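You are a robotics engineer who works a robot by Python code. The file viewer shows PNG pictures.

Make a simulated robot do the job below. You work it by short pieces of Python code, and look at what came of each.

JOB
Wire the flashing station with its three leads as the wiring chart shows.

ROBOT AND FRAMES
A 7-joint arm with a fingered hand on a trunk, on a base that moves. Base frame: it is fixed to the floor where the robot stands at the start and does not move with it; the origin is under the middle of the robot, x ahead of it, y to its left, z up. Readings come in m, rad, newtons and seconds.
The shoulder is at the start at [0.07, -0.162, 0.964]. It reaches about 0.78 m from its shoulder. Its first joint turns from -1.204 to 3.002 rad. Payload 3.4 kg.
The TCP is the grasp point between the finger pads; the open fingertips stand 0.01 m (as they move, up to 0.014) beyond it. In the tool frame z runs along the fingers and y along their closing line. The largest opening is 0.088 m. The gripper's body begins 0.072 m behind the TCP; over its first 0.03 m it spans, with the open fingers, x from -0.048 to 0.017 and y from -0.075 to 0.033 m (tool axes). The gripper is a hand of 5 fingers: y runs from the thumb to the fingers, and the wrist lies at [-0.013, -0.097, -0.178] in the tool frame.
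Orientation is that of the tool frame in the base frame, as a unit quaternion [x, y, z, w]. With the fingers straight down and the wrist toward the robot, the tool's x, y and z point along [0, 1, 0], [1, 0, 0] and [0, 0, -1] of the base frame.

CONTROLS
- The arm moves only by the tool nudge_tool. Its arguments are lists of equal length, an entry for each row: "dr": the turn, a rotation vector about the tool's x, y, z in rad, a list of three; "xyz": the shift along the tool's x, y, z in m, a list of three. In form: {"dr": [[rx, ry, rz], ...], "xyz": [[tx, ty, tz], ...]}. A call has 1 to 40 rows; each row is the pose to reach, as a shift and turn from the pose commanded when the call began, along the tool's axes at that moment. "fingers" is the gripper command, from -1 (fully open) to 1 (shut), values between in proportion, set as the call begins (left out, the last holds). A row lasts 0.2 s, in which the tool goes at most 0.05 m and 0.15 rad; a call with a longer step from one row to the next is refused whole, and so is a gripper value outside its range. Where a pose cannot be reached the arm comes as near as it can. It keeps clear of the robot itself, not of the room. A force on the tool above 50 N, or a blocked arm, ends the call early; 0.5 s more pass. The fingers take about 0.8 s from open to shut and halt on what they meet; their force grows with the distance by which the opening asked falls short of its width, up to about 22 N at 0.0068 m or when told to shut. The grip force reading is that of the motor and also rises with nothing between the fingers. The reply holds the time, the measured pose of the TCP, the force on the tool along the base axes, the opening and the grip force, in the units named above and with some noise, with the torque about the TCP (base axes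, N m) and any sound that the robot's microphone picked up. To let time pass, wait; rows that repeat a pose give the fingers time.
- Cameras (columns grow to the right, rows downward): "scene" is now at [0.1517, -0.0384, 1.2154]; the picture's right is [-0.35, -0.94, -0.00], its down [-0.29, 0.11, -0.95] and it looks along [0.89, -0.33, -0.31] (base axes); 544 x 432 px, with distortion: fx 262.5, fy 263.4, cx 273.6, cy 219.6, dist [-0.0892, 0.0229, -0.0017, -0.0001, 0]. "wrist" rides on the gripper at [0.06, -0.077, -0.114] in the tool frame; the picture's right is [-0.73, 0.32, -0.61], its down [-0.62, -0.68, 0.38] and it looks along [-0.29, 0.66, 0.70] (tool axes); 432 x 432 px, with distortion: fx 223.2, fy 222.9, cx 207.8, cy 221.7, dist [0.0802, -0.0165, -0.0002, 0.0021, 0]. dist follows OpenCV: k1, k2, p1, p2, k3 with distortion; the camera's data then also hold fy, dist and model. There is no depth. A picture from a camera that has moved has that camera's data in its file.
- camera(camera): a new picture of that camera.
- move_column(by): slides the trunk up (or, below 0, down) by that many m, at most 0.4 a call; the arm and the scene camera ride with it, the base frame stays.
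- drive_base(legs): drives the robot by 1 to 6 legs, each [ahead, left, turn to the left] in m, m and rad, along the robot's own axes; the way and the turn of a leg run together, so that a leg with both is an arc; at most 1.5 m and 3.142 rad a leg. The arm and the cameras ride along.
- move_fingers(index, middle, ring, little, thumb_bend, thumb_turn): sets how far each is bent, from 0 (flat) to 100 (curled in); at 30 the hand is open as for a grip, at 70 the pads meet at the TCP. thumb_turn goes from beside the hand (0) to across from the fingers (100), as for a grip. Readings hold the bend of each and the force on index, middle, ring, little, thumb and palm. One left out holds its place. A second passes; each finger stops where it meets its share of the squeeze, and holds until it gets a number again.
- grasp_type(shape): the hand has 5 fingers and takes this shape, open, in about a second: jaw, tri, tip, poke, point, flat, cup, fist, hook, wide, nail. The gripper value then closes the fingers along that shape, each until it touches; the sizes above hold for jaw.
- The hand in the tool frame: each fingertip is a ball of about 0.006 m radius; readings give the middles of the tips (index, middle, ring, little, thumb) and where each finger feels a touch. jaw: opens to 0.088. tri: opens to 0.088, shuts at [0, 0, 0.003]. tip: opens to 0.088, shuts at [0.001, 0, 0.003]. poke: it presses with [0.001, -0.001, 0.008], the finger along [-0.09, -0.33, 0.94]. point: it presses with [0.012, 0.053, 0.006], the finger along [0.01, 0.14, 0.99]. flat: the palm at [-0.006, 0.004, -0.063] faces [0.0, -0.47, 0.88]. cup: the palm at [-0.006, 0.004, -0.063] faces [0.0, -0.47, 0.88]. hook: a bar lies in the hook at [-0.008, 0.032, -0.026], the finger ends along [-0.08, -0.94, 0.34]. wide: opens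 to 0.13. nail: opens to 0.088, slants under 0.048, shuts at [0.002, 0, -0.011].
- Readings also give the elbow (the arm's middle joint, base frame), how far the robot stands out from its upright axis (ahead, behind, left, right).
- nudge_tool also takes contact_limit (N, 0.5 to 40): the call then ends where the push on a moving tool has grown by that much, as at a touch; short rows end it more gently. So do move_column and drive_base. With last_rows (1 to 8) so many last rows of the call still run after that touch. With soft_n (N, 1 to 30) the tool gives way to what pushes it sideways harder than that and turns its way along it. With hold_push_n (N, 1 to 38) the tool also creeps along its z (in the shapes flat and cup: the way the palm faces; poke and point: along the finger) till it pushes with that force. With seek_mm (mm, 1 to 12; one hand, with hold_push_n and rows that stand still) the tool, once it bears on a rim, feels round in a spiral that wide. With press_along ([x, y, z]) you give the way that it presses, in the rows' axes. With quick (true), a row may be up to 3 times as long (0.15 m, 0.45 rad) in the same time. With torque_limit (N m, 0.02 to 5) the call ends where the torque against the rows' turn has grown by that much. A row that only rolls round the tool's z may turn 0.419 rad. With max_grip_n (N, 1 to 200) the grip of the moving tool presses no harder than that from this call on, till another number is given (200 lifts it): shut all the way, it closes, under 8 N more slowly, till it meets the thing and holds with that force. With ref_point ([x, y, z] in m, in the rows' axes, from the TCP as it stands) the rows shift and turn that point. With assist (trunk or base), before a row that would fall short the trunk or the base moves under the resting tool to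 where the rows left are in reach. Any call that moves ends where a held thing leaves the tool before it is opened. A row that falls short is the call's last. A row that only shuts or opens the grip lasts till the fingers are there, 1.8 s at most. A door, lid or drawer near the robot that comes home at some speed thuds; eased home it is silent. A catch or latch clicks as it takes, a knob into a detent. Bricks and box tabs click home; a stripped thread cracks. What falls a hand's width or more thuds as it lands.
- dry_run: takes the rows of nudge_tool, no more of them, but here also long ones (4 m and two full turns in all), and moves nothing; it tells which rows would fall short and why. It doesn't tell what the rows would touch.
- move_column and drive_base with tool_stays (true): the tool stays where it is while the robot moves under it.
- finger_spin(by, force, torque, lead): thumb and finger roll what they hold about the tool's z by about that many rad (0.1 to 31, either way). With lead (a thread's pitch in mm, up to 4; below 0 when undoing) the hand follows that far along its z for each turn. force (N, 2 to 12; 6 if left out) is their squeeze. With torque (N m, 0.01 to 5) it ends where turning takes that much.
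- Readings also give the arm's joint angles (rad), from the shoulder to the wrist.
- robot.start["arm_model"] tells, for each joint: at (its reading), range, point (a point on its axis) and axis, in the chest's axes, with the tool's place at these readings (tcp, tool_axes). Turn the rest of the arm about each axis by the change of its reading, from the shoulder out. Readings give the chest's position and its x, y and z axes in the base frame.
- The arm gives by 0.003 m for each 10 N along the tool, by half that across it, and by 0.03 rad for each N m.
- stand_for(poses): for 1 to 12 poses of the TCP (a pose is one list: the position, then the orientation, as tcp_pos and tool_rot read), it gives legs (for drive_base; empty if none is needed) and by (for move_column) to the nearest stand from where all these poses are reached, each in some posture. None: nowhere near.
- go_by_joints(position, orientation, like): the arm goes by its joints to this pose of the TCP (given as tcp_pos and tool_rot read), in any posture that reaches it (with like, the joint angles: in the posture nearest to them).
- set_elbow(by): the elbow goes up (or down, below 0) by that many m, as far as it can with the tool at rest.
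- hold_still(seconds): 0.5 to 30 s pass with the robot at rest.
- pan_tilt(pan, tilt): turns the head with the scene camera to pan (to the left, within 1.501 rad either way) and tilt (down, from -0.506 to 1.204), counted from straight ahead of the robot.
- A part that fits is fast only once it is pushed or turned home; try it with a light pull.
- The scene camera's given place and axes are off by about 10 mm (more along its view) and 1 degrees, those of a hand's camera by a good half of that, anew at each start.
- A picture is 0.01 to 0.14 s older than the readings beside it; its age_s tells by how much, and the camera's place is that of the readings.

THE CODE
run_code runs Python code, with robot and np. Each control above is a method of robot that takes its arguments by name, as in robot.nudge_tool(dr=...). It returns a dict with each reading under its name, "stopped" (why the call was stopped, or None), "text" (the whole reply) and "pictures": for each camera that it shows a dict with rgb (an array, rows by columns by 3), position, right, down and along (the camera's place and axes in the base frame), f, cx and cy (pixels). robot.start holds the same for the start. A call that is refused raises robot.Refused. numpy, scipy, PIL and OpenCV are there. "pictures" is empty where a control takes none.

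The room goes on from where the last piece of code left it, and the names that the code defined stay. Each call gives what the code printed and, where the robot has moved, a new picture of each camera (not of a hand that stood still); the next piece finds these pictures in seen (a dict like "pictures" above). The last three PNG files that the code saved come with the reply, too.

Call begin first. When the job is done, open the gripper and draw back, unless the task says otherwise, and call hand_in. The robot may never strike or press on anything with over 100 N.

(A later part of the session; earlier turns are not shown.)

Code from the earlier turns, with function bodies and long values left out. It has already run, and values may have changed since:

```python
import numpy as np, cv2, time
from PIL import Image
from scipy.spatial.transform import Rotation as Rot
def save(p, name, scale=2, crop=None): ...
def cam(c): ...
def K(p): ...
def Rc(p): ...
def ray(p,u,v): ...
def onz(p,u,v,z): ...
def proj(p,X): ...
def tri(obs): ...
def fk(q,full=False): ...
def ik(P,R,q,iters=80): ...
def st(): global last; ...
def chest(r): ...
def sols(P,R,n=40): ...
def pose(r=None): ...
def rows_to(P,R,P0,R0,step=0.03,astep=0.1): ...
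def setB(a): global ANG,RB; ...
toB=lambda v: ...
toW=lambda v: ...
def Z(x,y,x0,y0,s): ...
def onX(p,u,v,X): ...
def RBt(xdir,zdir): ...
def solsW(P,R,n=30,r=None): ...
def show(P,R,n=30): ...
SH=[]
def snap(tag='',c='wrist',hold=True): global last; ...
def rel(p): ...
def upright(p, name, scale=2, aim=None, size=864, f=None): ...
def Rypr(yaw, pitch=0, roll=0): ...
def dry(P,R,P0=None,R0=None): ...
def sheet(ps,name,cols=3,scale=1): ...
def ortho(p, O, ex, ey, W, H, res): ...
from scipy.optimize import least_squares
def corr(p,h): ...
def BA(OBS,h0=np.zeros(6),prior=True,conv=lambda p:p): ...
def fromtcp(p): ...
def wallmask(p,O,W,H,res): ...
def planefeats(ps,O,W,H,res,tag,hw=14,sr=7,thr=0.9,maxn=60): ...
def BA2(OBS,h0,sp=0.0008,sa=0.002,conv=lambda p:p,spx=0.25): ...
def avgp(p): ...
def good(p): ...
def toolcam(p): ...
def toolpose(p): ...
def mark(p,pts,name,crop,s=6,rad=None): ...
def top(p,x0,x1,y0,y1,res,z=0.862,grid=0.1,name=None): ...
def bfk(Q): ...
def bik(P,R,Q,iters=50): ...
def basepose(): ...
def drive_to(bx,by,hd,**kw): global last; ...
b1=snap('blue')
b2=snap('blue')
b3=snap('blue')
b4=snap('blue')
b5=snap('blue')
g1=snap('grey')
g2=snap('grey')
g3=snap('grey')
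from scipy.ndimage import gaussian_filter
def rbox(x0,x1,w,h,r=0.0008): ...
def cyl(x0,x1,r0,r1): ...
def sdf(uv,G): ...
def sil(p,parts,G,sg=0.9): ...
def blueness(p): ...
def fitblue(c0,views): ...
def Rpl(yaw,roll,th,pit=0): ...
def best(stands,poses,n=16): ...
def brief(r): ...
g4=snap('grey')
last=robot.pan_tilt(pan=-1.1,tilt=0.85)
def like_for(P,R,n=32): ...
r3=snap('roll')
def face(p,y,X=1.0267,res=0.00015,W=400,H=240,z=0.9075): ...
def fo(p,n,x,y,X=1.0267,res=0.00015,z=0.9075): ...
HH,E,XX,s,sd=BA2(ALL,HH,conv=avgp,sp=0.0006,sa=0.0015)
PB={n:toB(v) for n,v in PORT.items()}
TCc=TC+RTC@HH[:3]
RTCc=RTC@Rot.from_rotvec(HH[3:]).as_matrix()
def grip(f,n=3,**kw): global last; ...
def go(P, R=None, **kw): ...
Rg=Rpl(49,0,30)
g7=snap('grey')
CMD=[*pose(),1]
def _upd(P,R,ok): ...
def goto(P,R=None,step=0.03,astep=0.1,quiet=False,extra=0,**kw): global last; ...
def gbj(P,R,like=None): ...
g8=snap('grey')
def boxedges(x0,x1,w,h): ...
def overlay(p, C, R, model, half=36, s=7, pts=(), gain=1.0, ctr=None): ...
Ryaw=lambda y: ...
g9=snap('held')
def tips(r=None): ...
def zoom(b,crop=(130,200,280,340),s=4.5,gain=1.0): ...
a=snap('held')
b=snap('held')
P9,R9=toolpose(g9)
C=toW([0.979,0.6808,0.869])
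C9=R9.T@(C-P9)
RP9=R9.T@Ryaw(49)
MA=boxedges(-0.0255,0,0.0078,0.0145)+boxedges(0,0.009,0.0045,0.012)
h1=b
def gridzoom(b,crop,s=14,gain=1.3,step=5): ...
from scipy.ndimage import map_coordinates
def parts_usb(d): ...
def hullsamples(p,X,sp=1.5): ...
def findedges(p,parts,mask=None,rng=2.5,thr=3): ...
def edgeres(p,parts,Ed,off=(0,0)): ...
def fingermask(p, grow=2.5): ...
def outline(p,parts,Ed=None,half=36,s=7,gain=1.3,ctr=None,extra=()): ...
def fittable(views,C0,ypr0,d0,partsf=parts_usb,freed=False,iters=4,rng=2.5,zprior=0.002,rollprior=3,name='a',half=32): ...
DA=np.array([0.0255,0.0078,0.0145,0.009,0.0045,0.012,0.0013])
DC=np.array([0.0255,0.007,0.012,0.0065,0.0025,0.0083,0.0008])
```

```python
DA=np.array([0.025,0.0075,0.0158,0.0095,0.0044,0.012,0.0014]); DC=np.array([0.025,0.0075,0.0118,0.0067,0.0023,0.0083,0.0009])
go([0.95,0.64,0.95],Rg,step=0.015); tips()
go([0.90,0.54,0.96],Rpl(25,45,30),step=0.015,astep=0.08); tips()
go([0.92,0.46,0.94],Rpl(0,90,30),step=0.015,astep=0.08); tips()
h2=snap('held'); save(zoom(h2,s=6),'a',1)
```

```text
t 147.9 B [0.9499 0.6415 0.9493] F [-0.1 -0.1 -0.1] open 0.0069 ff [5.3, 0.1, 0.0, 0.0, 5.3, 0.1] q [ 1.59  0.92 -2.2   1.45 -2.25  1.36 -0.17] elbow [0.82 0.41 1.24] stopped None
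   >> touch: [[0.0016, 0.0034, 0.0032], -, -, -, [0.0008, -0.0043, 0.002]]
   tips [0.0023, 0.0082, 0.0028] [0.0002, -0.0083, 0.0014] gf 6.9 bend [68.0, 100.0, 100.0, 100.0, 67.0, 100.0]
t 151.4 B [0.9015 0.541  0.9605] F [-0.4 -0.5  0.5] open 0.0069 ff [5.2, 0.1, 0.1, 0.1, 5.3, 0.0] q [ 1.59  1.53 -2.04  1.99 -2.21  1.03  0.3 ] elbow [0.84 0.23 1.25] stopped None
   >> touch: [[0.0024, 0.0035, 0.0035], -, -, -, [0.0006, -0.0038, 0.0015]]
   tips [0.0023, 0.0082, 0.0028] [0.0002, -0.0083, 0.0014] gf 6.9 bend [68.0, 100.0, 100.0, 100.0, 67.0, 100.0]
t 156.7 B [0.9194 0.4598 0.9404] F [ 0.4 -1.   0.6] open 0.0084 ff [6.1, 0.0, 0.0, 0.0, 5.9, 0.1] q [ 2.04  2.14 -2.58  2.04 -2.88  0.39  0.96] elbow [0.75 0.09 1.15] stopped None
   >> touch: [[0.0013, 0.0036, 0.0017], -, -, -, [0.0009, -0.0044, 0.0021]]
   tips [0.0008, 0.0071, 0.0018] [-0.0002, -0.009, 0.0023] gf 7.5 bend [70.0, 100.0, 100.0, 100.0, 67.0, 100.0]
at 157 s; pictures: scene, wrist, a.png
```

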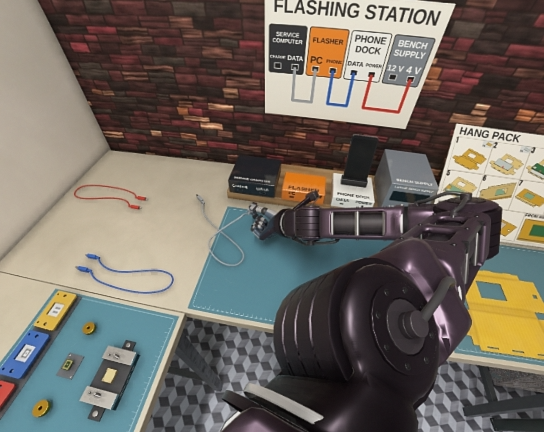

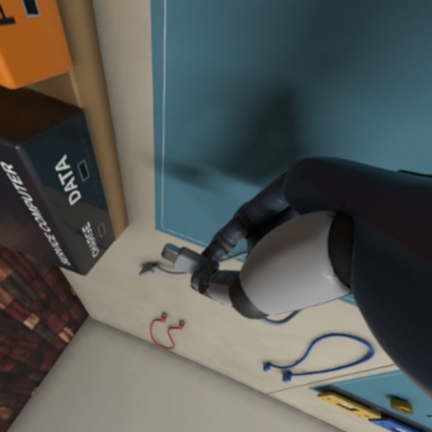

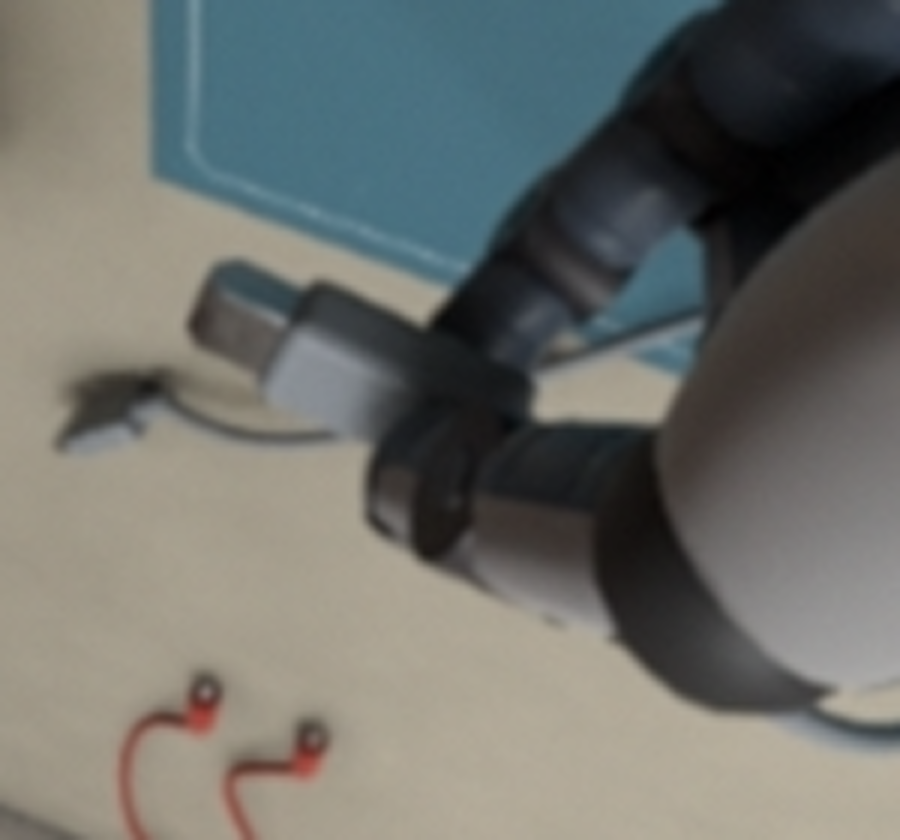

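```python
last=robot.set_elbow(by=0.1); brief(last)
def fithand(b,C0,R0,d,partsf=parts_usb,iters=5,rng=3,yprior=None,name='a',ysd=0.0005,s=10,quiet=False,rollsd=6):
    tc=toolcam(b); m=fingermask(b); ft=np.array(b['r']['fingertips']); mid=(ft[0]+ft[4])/2
    if yprior is not None: mid[1]=yprior
    x=np.r_[C0,0,0,0.]
    def mkR(x): return R0@Rot.from_rotvec(x[3:6]*50).as_matrix()
    def mk(x): R=mkR(x); return [x[:3]+P@R.T for P in partsf(d)]
    for it in range(iters):
        Ed=findedges(tc,mk(x),m,rng if it<2 else 1.75,thr=4)
        def res(x):
            loc=mkR(x).T@(mid-x[:3])
            return np.r_[edgeres(tc,mk(x),Ed)/0.6,loc[1]/ysd,loc[2]/0.004,np.degrees(x[3:6]*50)/[rollsd,12,12]]
        so=least_squares(res,x,x_scale=0.001,loss='soft_l1'); x=so.x
    R=mkR(x); Cv=np.linalg.inv(so.jac.T@so.jac)
    a=R[:,0]
    if not quiet: print('C',x[:3],'tip',x[:3]+a*d[3],'theta',round(np.degrees(np.arctan2(a[2],a[0])),1),'toward +y',round(np.degrees(np.arcsin(a[1])),1),'roll',round(np.degrees(np.arcsin(R[1,2])),1),'pinch in plug',R.T@(mid-x[:3]),'sd',np.round(np.sqrt(np.diag(Cv))*[1e3,1e3,1e3,2865,2865,2865],1),'rms',round(np.sqrt(np.mean(edgeres(tc,mk(x),Ed)**2)),2))
    if name: Image.fromarray(outline(tc,mk(x),Ed,half=40,s=s)).save(name+'.png')
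    return x[:3],R
h3=snap('held'); tips()
Ch,Rh=fithand(h3,C9,RP9,DA)
_=fithand(h2,C9,RP9,DA,name='b')
_=fithand(h1,C9,RP9,DA,name=None)
_=fithand(g9,C9,RP9,DA,name='c')
```

```text
t 158.5 B [0.9207 0.4585 0.9404] F [-0.1  0.9 -0.1] open 0.0055 ff [5.5, 0.0, 0.1, 0.0, 5.4, 0.1] q [ 2.08  2.17 -2.58  2.04 -2.8   0.4   0.85] elbow [0.74 0.08 1.14] stopped None
   >> touch: [[0.0014, 0.0039, 0.0028], -, -, -, [-0.0002, -0.0035, 0.0025]]
   >> out of reach, approached as far as the arm can: row 1
   tips [0.0015, 0.0082, 0.0031] [-0.0003, -0.0083, 0.0022] gf 7.0 bend [67.0, 100.0, 100.0, 100.0, 68.0, 100.0]
C [ 0.0163 -0.0003  0.0122] tip [ 0.025  -0.0002  0.0159] theta 22.8 toward +y 0.4 roll 3.6 pinch in plug [-0.0181 -0.0002  0.0027] sd [0.3 0.5 0.8 1.3 1.3 0.9] rms 0.5
C [ 0.0161 -0.0008  0.0113] tip [ 0.0248 -0.0006  0.015 ] theta 22.8 toward +y 0.8 roll -0.0 pinch in plug [-0.0181 -0.0001  0.0025] sd [0.3 0.5 0.8 1.3 1.4 1. ] rms 0.56
C [ 0.0164 -0.001   0.0109] tip [ 0.0253 -0.0011  0.0143] theta 20.7 toward +y -1.1 roll 4.7 pinch in plug [-0.0173 -0.0003  0.0029] sd [0.3 0.5 0.8 1.3 1.3 1. ] rms 0.23
C [ 0.0146 -0.0024  0.0121] tip [ 0.023  -0.0038  0.0163] theta 26.2 toward +y -8.3 roll -0.1 pinch in plug [-0.0171 -0.      0.0037] sd [0.4 0.5 0.8 1.4 1.8 1.2] rms 0.43
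at 159 s; pictures: scene, wrist, a.png, b.png, c.png
```

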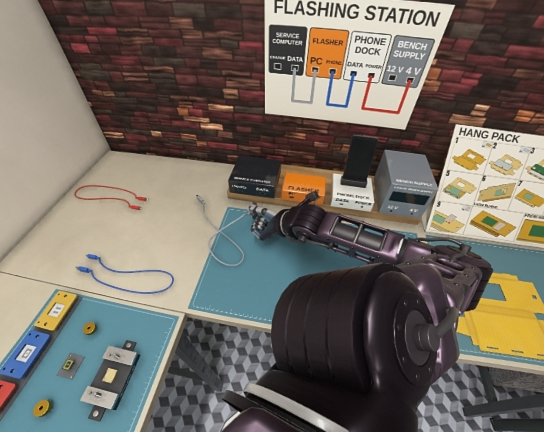

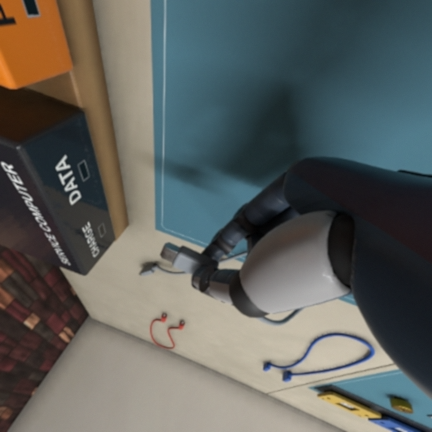

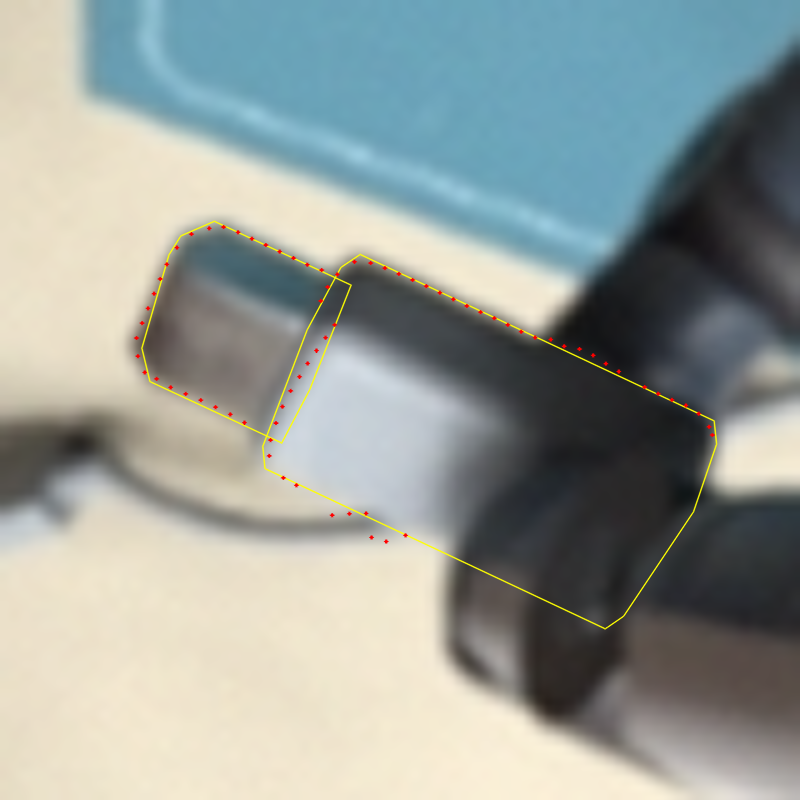

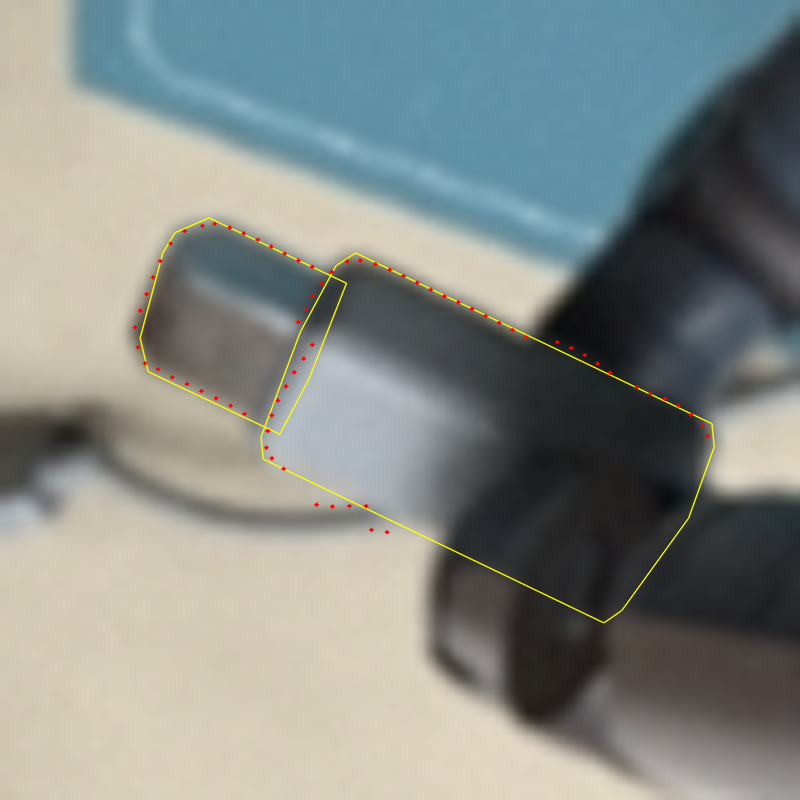

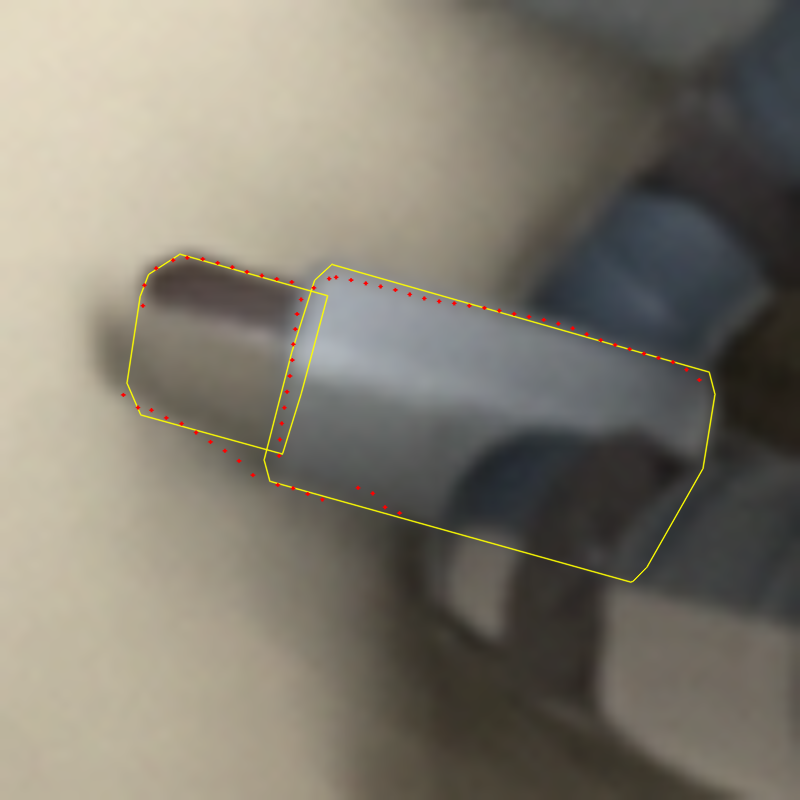

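```python
RPB=np.array([[1,0,0],[0,0,1],[0,-1,0.]]).T
def toolfor(tipB,Ch,Rh,d,RP=RPB):
    R=RB@RP@Rh.T; return np.array(tipB)-toB(R@(Ch+Rh[:,0]*d[3])),R
def Rhand(th,ty=0,roll=0):
    t=np.radians(th); R=np.array([[np.cos(t),0,np.sin(t)],[0,-1,0],[np.sin(t),0,-np.cos(t)]]).T
    return R@Rot.from_euler('ZX',[-ty,-roll],degrees=True).as_matrix()
Rh=Rhand(23,0,2); print(Rh[:,0],Rh[1,2]); Ch=np.array([0.0162,-0.0005,0.0118])
go([0.90,0.44,0.97],pose()[1])
Pi,Ri=toolfor(PB['cd']+[-0.08,0,0.06],Ch,Rh,DA); print(Pi)
gbj(toW(Pi),Ri,like=[0.4,1.7,-1.45,1.95,-1.0,-0.6,-0.4]); tips()
Pi,Ri=toolfor(PB['cd']+[-0.02,0,0.0],Ch,Rh,DA)
go(Pi+[-0.02,0,0.01],Ri,step=0.015)
go(Pi,Ri,step=0.008); h4=snap('held'); tips()
C4,R4=fithand(h4,Ch,Rh,DA)
```

```text
[0.9205 0.     0.3907] -0.03489949670250097
t 160.5 B [0.9017 0.4419 0.9707] F [ 0.1 -0.9  0.2] open 0.0056 ff [6.4, 0.1, 0.1, 0.0, 6.3, 0.0] q [ 2.17  2.42 -2.42  2.18 -2.43  0.6   0.32] elbow [0.69 0.06 1.1 ] stopped None
   >> touch: [[0.0007, 0.0042, 0.0031], -, -, -, [-0.001, -0.004, 0.0017]]
[0.9176 0.4479 0.9662]
t 163.9 B [0.9184 0.449  0.9655] F [-0.4 -0.4 -0.5] open 0.0057 ff [6.2, 0.0, 0.0, 0.1, 6.1, 0.0] q [ 0.37  1.85 -1.5   2.03 -1.13 -0.58 -0.39] elbow [0.82 0.18 1.3 ] stopped None
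   >> touch: [[0.0014, 0.0043, 0.0029], -, -, -, [0.0, -0.0044, 0.0009]]
   tips [0.0005, 0.0066, 0.0029] [-0.0003, -0.0083, 0.0022] gf 6.4 bend [69.0, 100.0, 100.0, 100.0, 68.0, 100.0]
t 165.5 B [0.9584 0.4465 0.9142] F [ 0.2 -0.9 -1.3] open 0.0057 ff [6.2, 0.1, 0.1, 0.0, 6.1, 0.0] q [ 0.37  1.69 -1.52  1.75 -1.34 -0.55 -0.16] elbow [0.83 0.19 1.25] stopped None
   >> touch: [[0.0016, 0.0035, 0.0032], -, -, -, [-0.0003, -0.0038, 0.0009]]
t 167.2 B [0.9766 0.4468 0.9065] F [-0.5 -0.2  0.2] open 0.0057 ff [6.1, 0.0, 0.0, 0.0, 6.1, 0.0] q [ 0.37  1.65 -1.52  1.64 -1.44 -0.53 -0.05] elbow [0.83 0.2  1.24] stopped None
   >> touch: [[0.0006, 0.004, 0.0039], -, -, -, [0.0, -0.004, 0.0017]]
   tips [0.0005, 0.0066, 0.0029] [-0.0003, -0.0083, 0.0022] gf 7.2 bend [69.0, 100.0, 100.0, 100.0, 68.0, 100.0]
C [ 0.0168 -0.0009  0.011 ] tip [ 0.0257 -0.0009  0.0143] theta 20.8 toward +y -0.3 roll 0.1 pinch in plug [-0.0186  0.      0.0019] sd [0.3 0.5 0.8 1.  1.4 0.9] rms 0.4
at 168 s; pictures: scene, wrist, a.png
```

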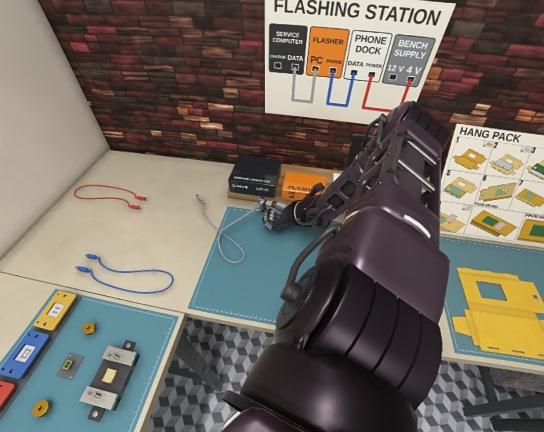

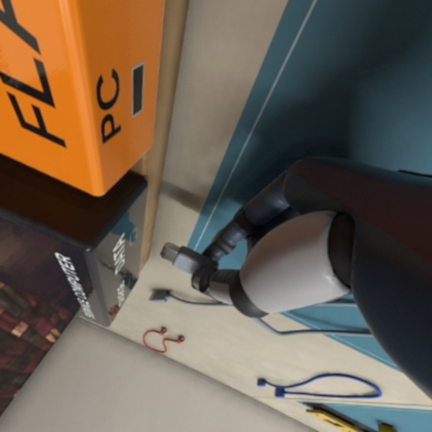

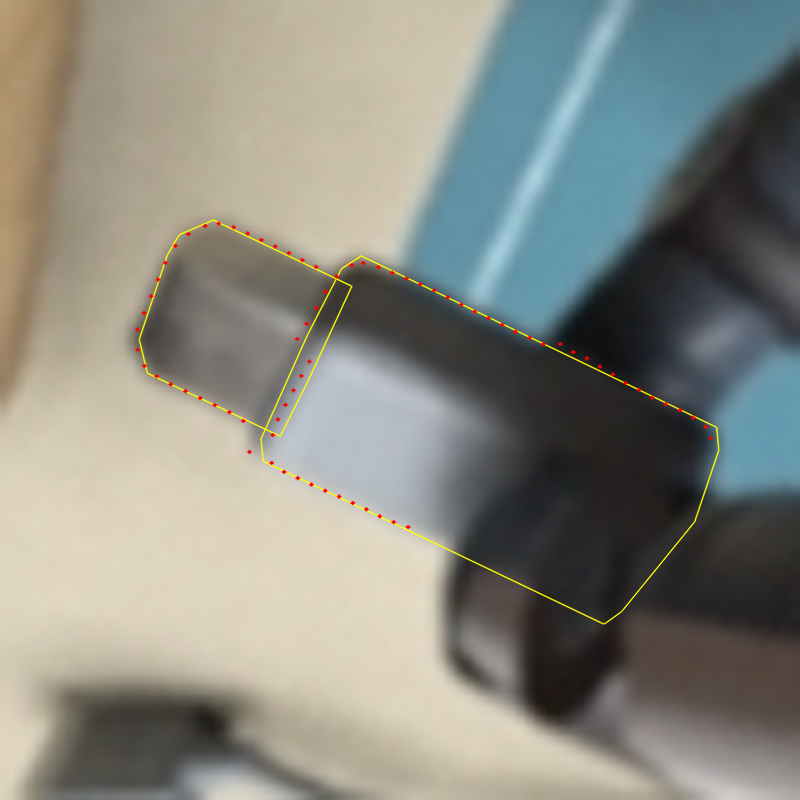

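```python
def devp(p,e):
    q=dict(p); P=pose(p['r'])[0]; Re=Rot.from_rotvec(e[3:]).as_matrix()
    q['position']=P+e[:3]+Re@(p['position']-P); q['right'],q['down'],q['along']=(Re@Rc(p)).T; return q
XF=1.0268
REF={i:corr(devp(avgp(SH[i]),E[i]),HH) for i in (5,6,7,r3['i'])}
PATCH=[]
for n,i in (('cd',r3['i']),('pc',7),('ph',7),('dd',6),('dp',6),('v12',5),('v4',5)):
    PATCH.append((n,i,PB[n][1],PB[n][2],0.011,0.0065))
    PATCH.append((n+'L',i,PB[n][1],PB[n][2]+0.0145,0.014 if n in('pc','v4') else 0.019,0.007))
def grayf(im): return cv2.cvtColor(np.asarray(im).astype(np.uint8),cv2.COLOR_RGB2GRAY).astype(np.float32)
def localize(b,skip=(),show=None,verbose=True):
    g_=good(b); G_=grayf(b['rgb']); hm=np.zeros((432,432),np.uint8)
    cv2.fillPoly(hm,[np.array([[200,245],[225,210],[280,160],[310,148],[432,168],[432,410],[345,320],[255,338],[180,305]])],1)
    obs=[]
    for n,i,y,z,hy,hz in PATCH:
        if n in skip: continue
        c=toW([XF,y,z]); cs=toW([[XF,y+a*hy,z+b_*hz] for a,b_ in((1,1),(1,-1),(-1,-1),(-1,1))])
        if ((cs-g_['position'])@g_['along']).min()<0.03: continue
        uv=proj(g_,cs)
        if uv.min()<6 or uv.max()>425: continue
        m=np.zeros((432,432),np.uint8); cv2.fillPoly(m,[uv.round().astype(np.int32)],1)
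        if (m&hm).any() or m.sum()<40: continue
        yy,xx=np.nonzero(m)
        # supersampled warp of the reference
        T=0
        for ox,oy in ((-.5,-.5),(.5,-.5),(-.5,.5),(.5,.5),(0,0)):
            xy=cv2.undistortPoints(np.c_[xx+ox,yy+oy].astype(float)[:,None],K(g_),np.array(g_['dist'],float))[:,0]
            d=toB(np.c_[xy,np.ones(len(xy))]@Rc(g_).T); o=toB(g_['position']); Xp=o+d*((XF-o[0])/d[:,0:1])
            r_=proj(REF[i],toW(Xp)); T=T+map_coordinates(grayf(REF[i]['rgb']),[r_[:,1],r_[:,0]],order=1,mode='nearest')
        T=T-T.mean(); T/=np.linalg.norm(T)
        def ncc(s_):
            I=map_coordinates(G_,[yy+s_[1],xx+s_[0]],order=1,mode='nearest'); I=I-I.mean(); return I@T/(np.linalg.norm(I)+1e-6)
        grid=[(a,b_) for a in np.arange(-5,5.1,1) for b_ in np.arange(-5,5.1,1)]; s0=np.array(max(grid,key=ncc))
        grid=[s0+(a,b_) for a in np.arange(-.8,.81,.2) for b_ in np.arange(-.8,.81,.2)]; s0=max(grid,key=ncc); sc=ncc(s0)
        if sc>0.7: obs.append((n,c,proj(g_,c)+s0,s0,sc))
    a_=avgp(b)
    def res(e):
        q=corr(devp(a_,e),HH); return np.concatenate([(proj(q,c)-uv)/0.35 for n,c,uv,_,_ in obs]+[e[:3]/0.0007,e[3:]/0.002])
    so=least_squares(res,np.zeros(6),x_scale=0.001,loss='soft_l1'); q=corr(devp(a_,so.x),HH)
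    if verbose: print('feat',[(n,np.round(s_,1).tolist(),round(float(sc),2)) for n,c,uv,s_,sc in obs],'shift B',toB(so.x[:3])*1000,'left',np.round(so.fun[:-6]*0.35,1))
    R=Rc(q)@RTCc.T
    return q['position']-R@TCc,R,q
def status(b,port,Ch,Rh,d,partsf=parts_usb,name='a',skip=(),fit=True,**kw):
    P,R,q=localize(b,skip)
    if fit: Ch,Rh=fithand(b,Ch,Rh,d,partsf,name=None,**kw)
    tip=toB(P+R@(Ch+Rh[:,0]*d[3])); RP=toB((R@Rh).T).T
    a=RP[:,0]; print('tip - port (mm)',np.round((tip-PB[port])*1000,1),'yaw',round(np.degrees(np.arctan2(a[1],a[0])),1),'pitch up',round(np.degrees(np.arcsin(a[2])),1),'wide axis',np.round(RP[:,2],3))
    if name:
        hw,hh={'dd':(0.0048,0.0018),'dp':(0.003,0.003),'v4':(0.003,0.003)}.get(port,(0.0068,0.003))
        pr=toW([PB[port]+[0,a*hw,b_*hh] for a,b_ in((1,1),(1,-1),(-1,-1),(-1,1))])
        parts=[P+(Ch+X@Rh.T)@R.T for X in partsf(d)]
        sheet([outline(q,parts,None,half=50,s=7,extra=[pr],ctr=P+R@Ch),outline(q,[],None,half=50,s=7,ctr=P+R@Ch)],name,2)
    return P,R,Ch,Rh,tip-PB[port]
P,R,Ch,Rh,off=status(h4,'cd',Ch,Rh,DA)
```

```text
feat [('cdL', [0.2, -0.0], 0.93), ('pc', [2.4, -1.6], 0.97), ('pcL', [1.4, -1.6], 0.92)] shift B [ 0.469   0.6902 -0.2099] left [ 0.3 -0.  -0.8  0.   0.2 -0. ]
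C [ 0.0168 -0.0009  0.011 ] tip [ 0.0257 -0.0009  0.0143] theta 20.8 toward +y -0.3 roll 0.1 pinch in plug [-0.0186  0.      0.0019] sd [0.3 0.5 0.8 1.  1.4 0.9] rms 0.4
tip - port (mm) [-19.6  -3.    0.4] yaw -1.9 pitch up 0.3 wide axis [-0.032 -0.999 -0.033]
at 168 s; pictures: a.png
```

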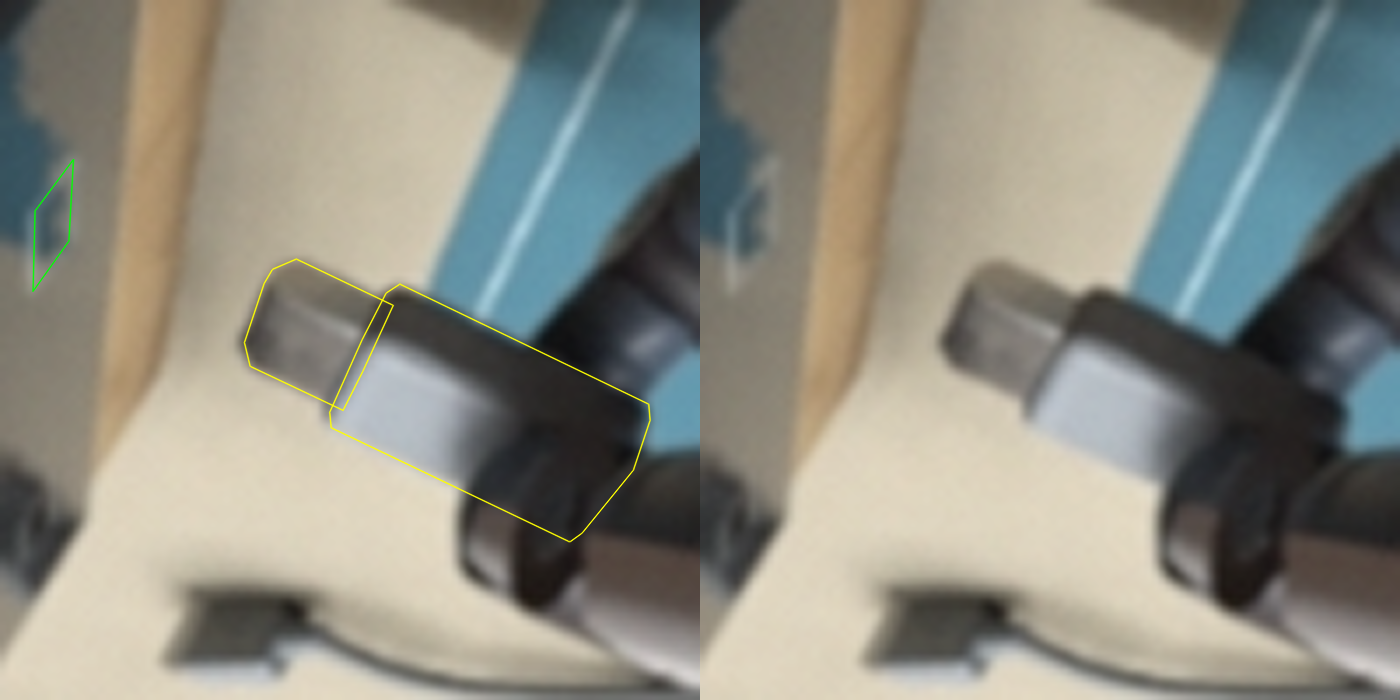

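```python
Rh=Rhand(22,0,1); Ch=np.array([0.0166,-0.0006,0.0114])
CMD[:]=[P,R,4]
Pi,Ri=toolfor(PB['cd']+[-0.003,0,0.0],Ch,Rh,DA)
go(Pi,Ri,step=0.004,extra=1); h5=snap('held'); s5=snap('held','scene',False); tips()
P,R,C5,R5,off=status(h5,'cd',Ch,Rh,DA)
save(s5,'b',10,(235,170,325,240))
```

```text
t 169.3 B [0.9935 0.4494 0.9065] F [ 0.5 -0.4 -0.4] open 0.0072 ff [6.0, 0.0, 0.0, 0.1, 5.8, 0.0] q [ 0.37  1.64 -1.5   1.56 -1.59 -0.5   0.1 ] elbow [0.83 0.2  1.24] stopped None
   >> touch: [[0.0015, 0.004, 0.0031], -, -, -, [0.0002, -0.0046, 0.0014]]
   tips [0.0017, 0.0076, 0.0033] [0.0003, -0.0082, 0.002] gf 7.1 bend [69.0, 100.0, 100.0, 100.0, 68.0, 100.0]
feat [('cdL', [-2.0, -2.0], 0.72), ('pc', [-1.8, -3.8], 0.97), ('pcL', [-3.6, -3.8], 0.9)] shift B [-1.2521  0.525   0.2097] left [ 0.3  0.3 -0.9  0.1  0.3 -0.2]
C [ 0.0163 -0.0017  0.0116] tip [ 0.0251 -0.0025  0.015 ] theta 21.4 toward +y -4.8 roll -2.3 pinch in plug [-0.0176 -0.      0.0027] sd [0.3 0.5 0.8 1.1 1.5 0.9] rms 0.42
tip - port (mm) [-4.2 -0.5  2.7] yaw -0.8 pitch up 4.8 wide axis [-0.014 -1.     0.014]
at 170 s; pictures: scene, wrist, a.png, b.png
```

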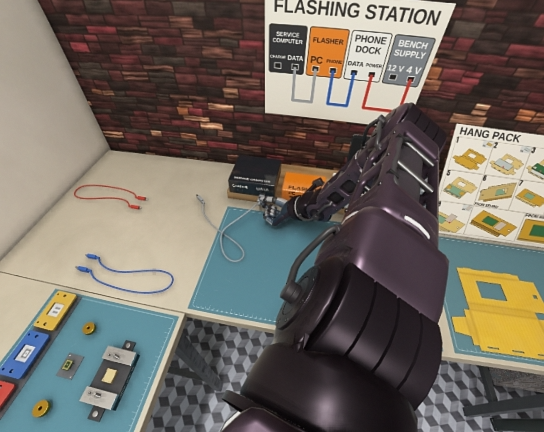

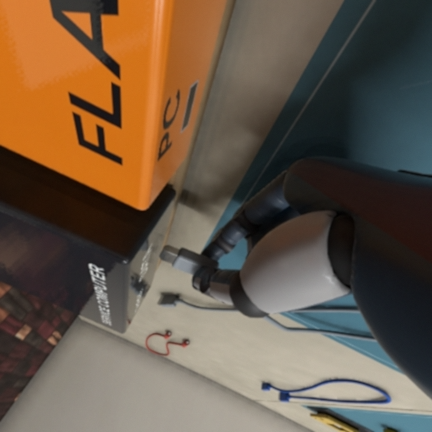

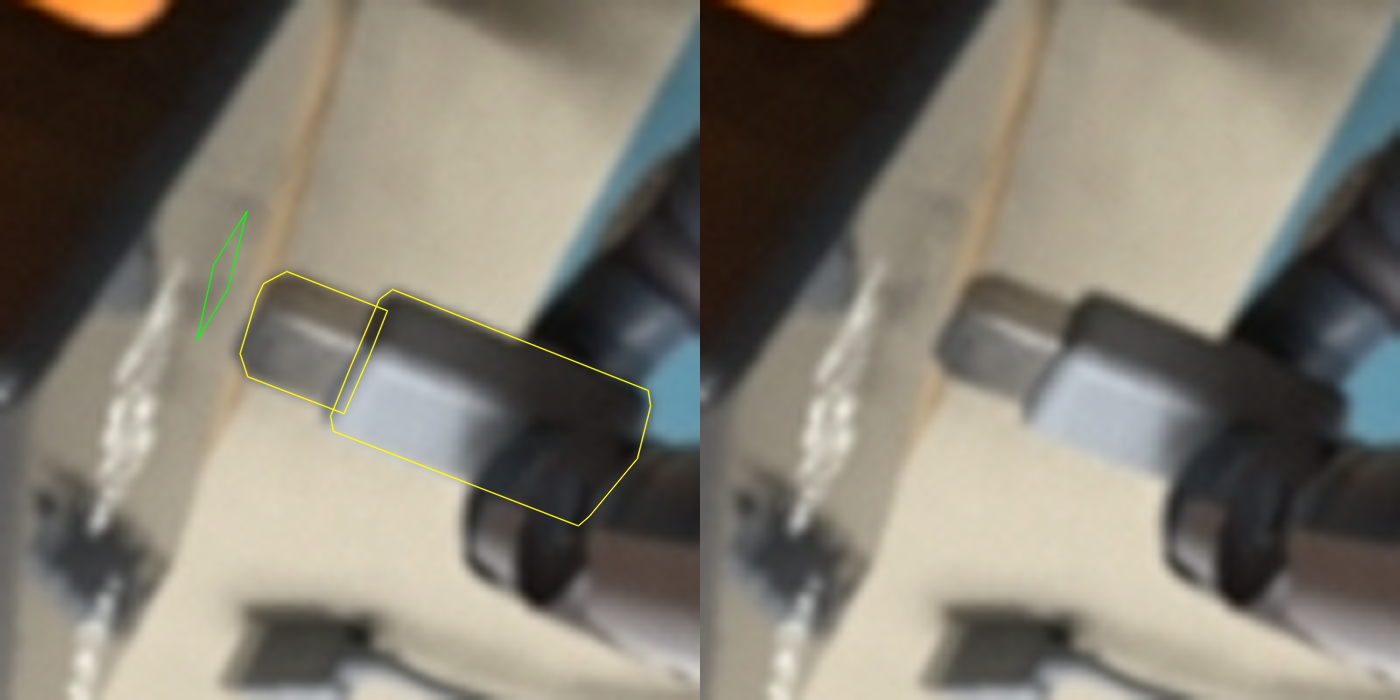

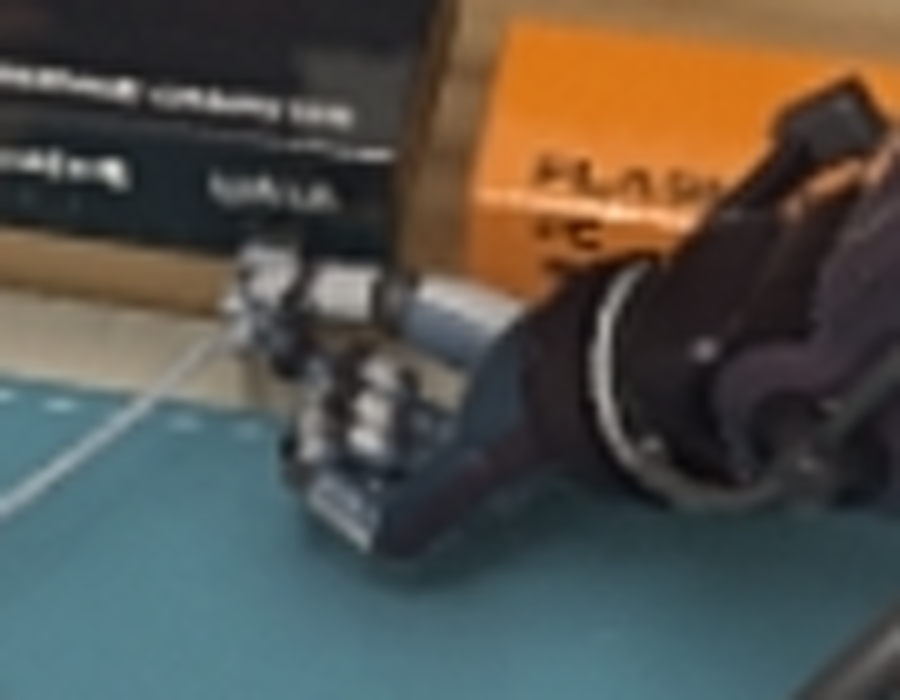

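```python
for i in range(4):
    b=snap('held'); tips(); P,R,C5,R5,off=status(b,'cd',C5,R5,DA,skip=('cdL',),rollsd=3)
```

```text
tips [0.0017, 0.0076, 0.0033] [0.0003, -0.0082, 0.002] gf 7.3 bend [69.0, 100.0, 100.0, 100.0, 68.0, 100.0]
feat [('pc', [-1.8, -3.8], 0.97), ('pcL', [-3.6, -3.8], 0.9)] shift B [-0.8657  0.9486 -0.4046] left [-0.6  0.1  0.5 -0.1]
C [ 0.0162 -0.0015  0.0118] tip [ 0.025  -0.0022  0.0154] theta 22.5 toward +y -4.1 roll -2.3 pinch in plug [-0.0176 -0.0001  0.0026] sd [0.3 0.5 0.9 1.1 1.6 1. ] rms 0.42
tip - port (mm) [-3.8  0.3  1.9] yaw 0.3 pitch up 4.1 wide axis [ 0.004 -1.     0.014]
   tips [0.0017, 0.0076, 0.0033] [0.0011, -0.0078, 0.0017] gf 6.9 bend [69.0, 100.0, 100.0, 100.0, 68.0, 100.0]
feat [('pc', [-1.8, -3.8], 0.97), ('pcL', [-3.6, -3.8], 0.9)] shift B [-0.8657  0.9486 -0.4046] left [-0.6  0.1  0.5 -0.1]
C [ 0.0174 -0.0004  0.0108] tip [ 0.0263 -0.0004  0.014 ] theta 19.7 toward +y -0.0 roll -1.3 pinch in plug [-0.0178 -0.0004  0.0024] sd [0.3 0.6 1.  1.2 1.5 1. ] rms 0.38
tip - port (mm) [-3.1 -1.5  0.1] yaw -2.4 pitch up -0.0 wide axis [-0.043 -0.999 -0.002]
   tips [0.0017, 0.0076, 0.0033] [0.0011, -0.0078, 0.0017] gf 7.5 bend [69.0, 100.0, 100.0, 100.0, 68.0, 100.0]
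feat [('pc', [-1.6, -4.6], 0.98), ('pcL', [-3.6, -4.2], 0.9)] shift B [-0.8451  1.2014 -0.5306] left [-0.7  0.3  0.5 -0.2]
C [ 0.0174 -0.0002  0.0109] tip [ 0.0263 -0.0001  0.0141] theta 19.8 toward +y 0.5 roll -1.3 pinch in plug [-0.0179 -0.0003  0.0025] sd [0.3 0.6 1.  1.1 1.5 1. ] rms 0.39
tip - port (mm) [-3.1 -1.1 -0.3] yaw -2.3 pitch up -0.6 wide axis [-0.041 -0.999 -0.002]
   tips [0.0017, 0.0076, 0.0033] [0.0011, -0.0078, 0.0017] gf 7.0 bend [69.0, 100.0, 100.0, 100.0, 68.0, 100.0]
feat [('pc', [-1.8, -3.8], 0.97), ('pcL', [-3.6, -3.8], 0.9)] shift B [-0.8657  0.9486 -0.4046] left [-0.6  0.1  0.5 -0.1]
C [ 0.0174 -0.0002  0.0109] tip [ 0.0263 -0.0001  0.0141] theta 19.8 toward +y 0.6 roll -1.3 pinch in plug [-0.0179 -0.0003  0.0025] sd [0.3 0.6 1.  1.1 1.5 1. ] rms 0.39
tip - port (mm) [-3.1 -1.3 -0.2] yaw -2.4 pitch up -0.6 wide axis [-0.041 -0.999 -0.002]
at 172 s; pictures: scene, wrist, a.png
```

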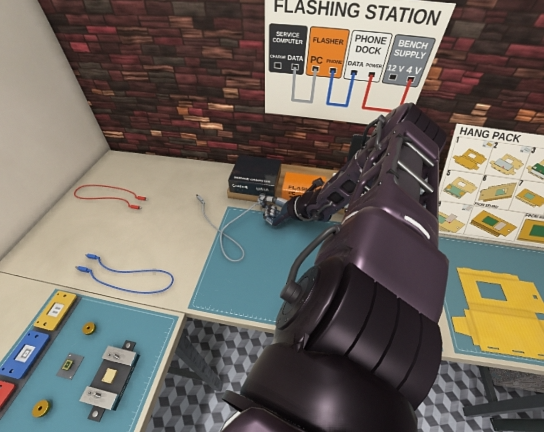

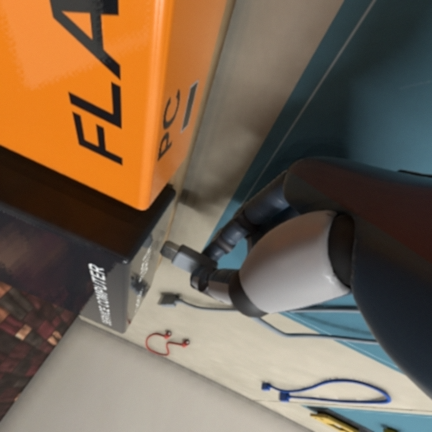

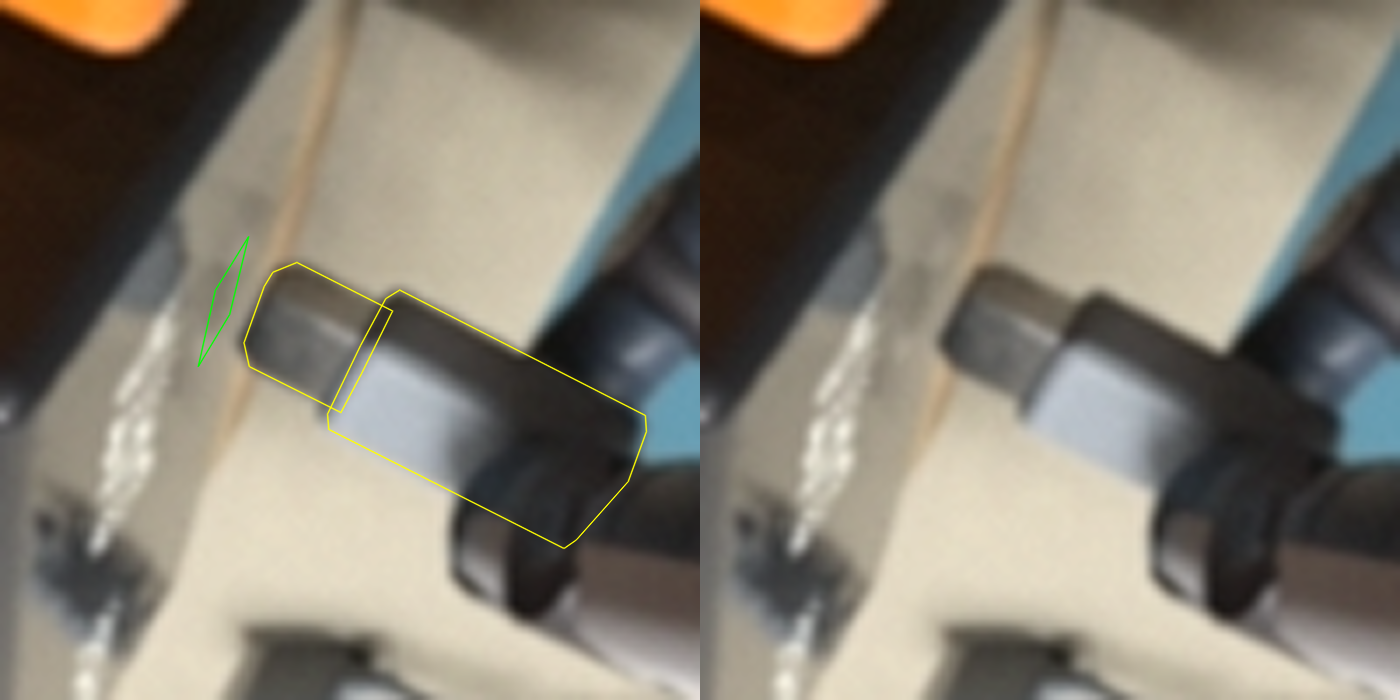

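```python
def relmove(dB,step=0.001,rot=None,extra=0,**kw):
    # shift from the commanded pose, in bench axes
    R=CMD[1] if rot is None else RB@Rot.from_rotvec(np.radians(rot)).as_matrix()@RB.T@CMD[1]
    return goto(CMD[0]+toW(dB),R,step=step,extra=extra,**kw)
relmove([0.001,0.0008,0])
relmove([0.008,0,0],step=0.001,contact_limit=3)
b=snap('ins'); brief(last); tips(); P,R,C5,R5,off=status(b,'cd',C5,R5,DA,skip=('cdL','cd'),rollsd=3)
```

```text
t 172.7 B [0.9948 0.4511 0.9056] F [-0.7 -0.9 -0.9] open 0.0065 ff [5.9, 0.0, 0.0, 0.0, 5.6, 0.0] q [ 0.38  1.63 -1.49  1.55 -1.6  -0.49  0.11] elbow [0.83 0.2  1.23] stopped None
   >> touch: [[0.0005, 0.0043, 0.0027], -, -, -, [0.0011, -0.0043, 0.002]]
t 174.4 B [0.9958 0.4504 0.9076] F [-1.7  0.   0.5] open 0.0064 ff [5.8, 0.0, 0.0, 0.0, 5.7, 0.1] q [ 0.38  1.63 -1.49  1.54 -1.62 -0.49  0.13] elbow [0.84 0.2  1.23] stopped stopped in row 6: the force on the tool changed by as much as was asked; the commanded pose now lies on the row's line, as far along as the tool got
   >> touch: [[0.0007, 0.0038, 0.0029], -, -, -, [0.0005, -0.0047, 0.0018]]
   >> stopped in row 6: the force on the tool changed by as much as was asked; the commanded pose now lies on the row's line, as far along as the tool got
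t 174.9 B [0.9961 0.451  0.9073] F [-2.1 -0.6 -0.3] open 0.0064 ff [5.9, 0.0, 0.0, 0.0, 5.7, 0.0] q [ 0.38  1.63 -1.49  1.54 -1.62 -0.49  0.14] elbow [0.83 0.2  1.23] stopped None
   >> touch: [[0.0006, 0.0048, 0.0029], -, -, -, [0.0006, -0.0037, 0.0022]]
   tips [0.0017, 0.0076, 0.0033] [0.0, -0.0079, 0.0023] gf 6.2 bend [69.0, 100.0, 100.0, 100.0, 68.0, 100.0]
feat [('pc', [1.0, 0.2], 0.97), ('pcL', [-0.6, 1.2], 0.91)] shift B [ 0.2311  0.2576 -0.7358] left [-0.9  0.3  0.5 -0.3]
C [ 0.0164 -0.0012  0.0105] tip [ 0.0253 -0.0017  0.0138] theta 20.2 toward +y -2.8 roll -2.1 pinch in plug [-0.0173 -0.0003  0.0018] sd [0.4 0.6 1.  1.1 1.6 1. ] rms 0.46
tip - port (mm) [0.1 0.  1.7] yaw -2.0 pitch up 2.8 wide axis [-0.035 -0.999  0.013]
at 175 s; pictures: scene, wrist, a.png
```

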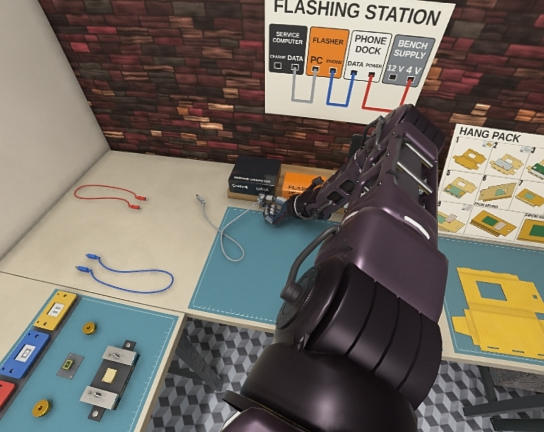

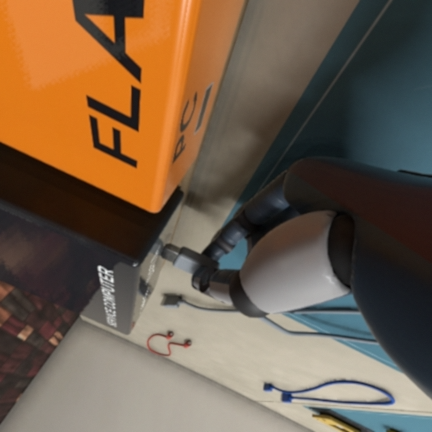

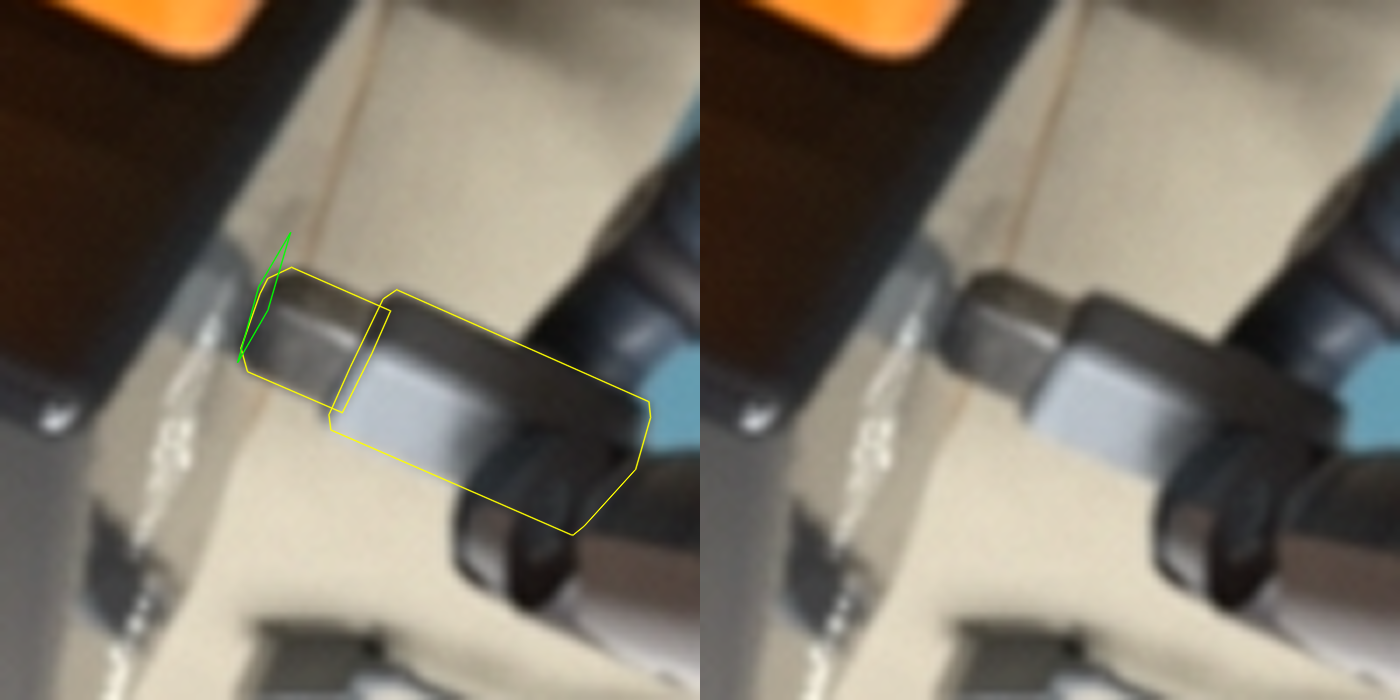

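```python
relmove([-0.002,0,0],step=0.002)
relmove([0,-0.0003,-0.0017],step=0.002,extra=1)
b=snap('ins'); P,R,C5,R5,off=status(b,'cd',C5,R5,DA,skip=('cdL','cd'),rollsd=3,name='b')
if abs(off[1])<0.0013 and abs(off[2])<0.001:
    relmove([0.008,0,0],step=0.001,contact_limit=3)
    b=snap('ins'); brief(last); tips(); P,R,C5,R5,off=status(b,'cd',C5,R5,DA,skip=('cdL','cd'),rollsd=3)
```

```text
t 175.6 B [0.9947 0.4523 0.9075] F [-0.1 -0.5  0.2] open 0.0064 ff [5.7, 0.0, 0.0, 0.0, 5.5, 0.1] q [ 0.38  1.63 -1.49  1.55 -1.6  -0.49  0.12] elbow [0.83 0.2  1.23] stopped None
   >> touch: [[0.0006, 0.0042, 0.0033], -, -, -, [0.0008, -0.0033, 0.0024]]
t 176.4 B [0.9957 0.4513 0.9051] F [-0.1 -0.3 -1. ] open 0.0064 ff [5.7, 0.0, 0.0, 0.0, 5.6, 0.0] q [ 0.37  1.63 -1.49  1.54 -1.6  -0.49  0.12] elbow [0.83 0.2  1.23] stopped None
   >> touch: [[0.0013, 0.0049, 0.0033], -, -, -, [0.0008, -0.0042, 0.0023]]
feat [('pc', [2.6, -2.2], 0.97), ('pcL', [1.4, -1.4], 0.93)] shift B [ 0.4962  0.9533 -0.3612] left [-0.7  0.4  0.4 -0.3]
C [ 0.0173 -0.0005  0.0109] tip [ 0.0262 -0.0006  0.0141] theta 19.6 toward +y -0.9 roll -1.7 pinch in plug [-0.0179 -0.0004  0.0023] sd [0.4 0.7 1.1 1.1 1.5 1. ] rms 0.49
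tip - port (mm) [-0.1  0.6 -1.5] yaw -2.6 pitch up 0.8 wide axis [-0.045 -0.999  0.004]
at 177 s; pictures: scene, wrist, b.png
```

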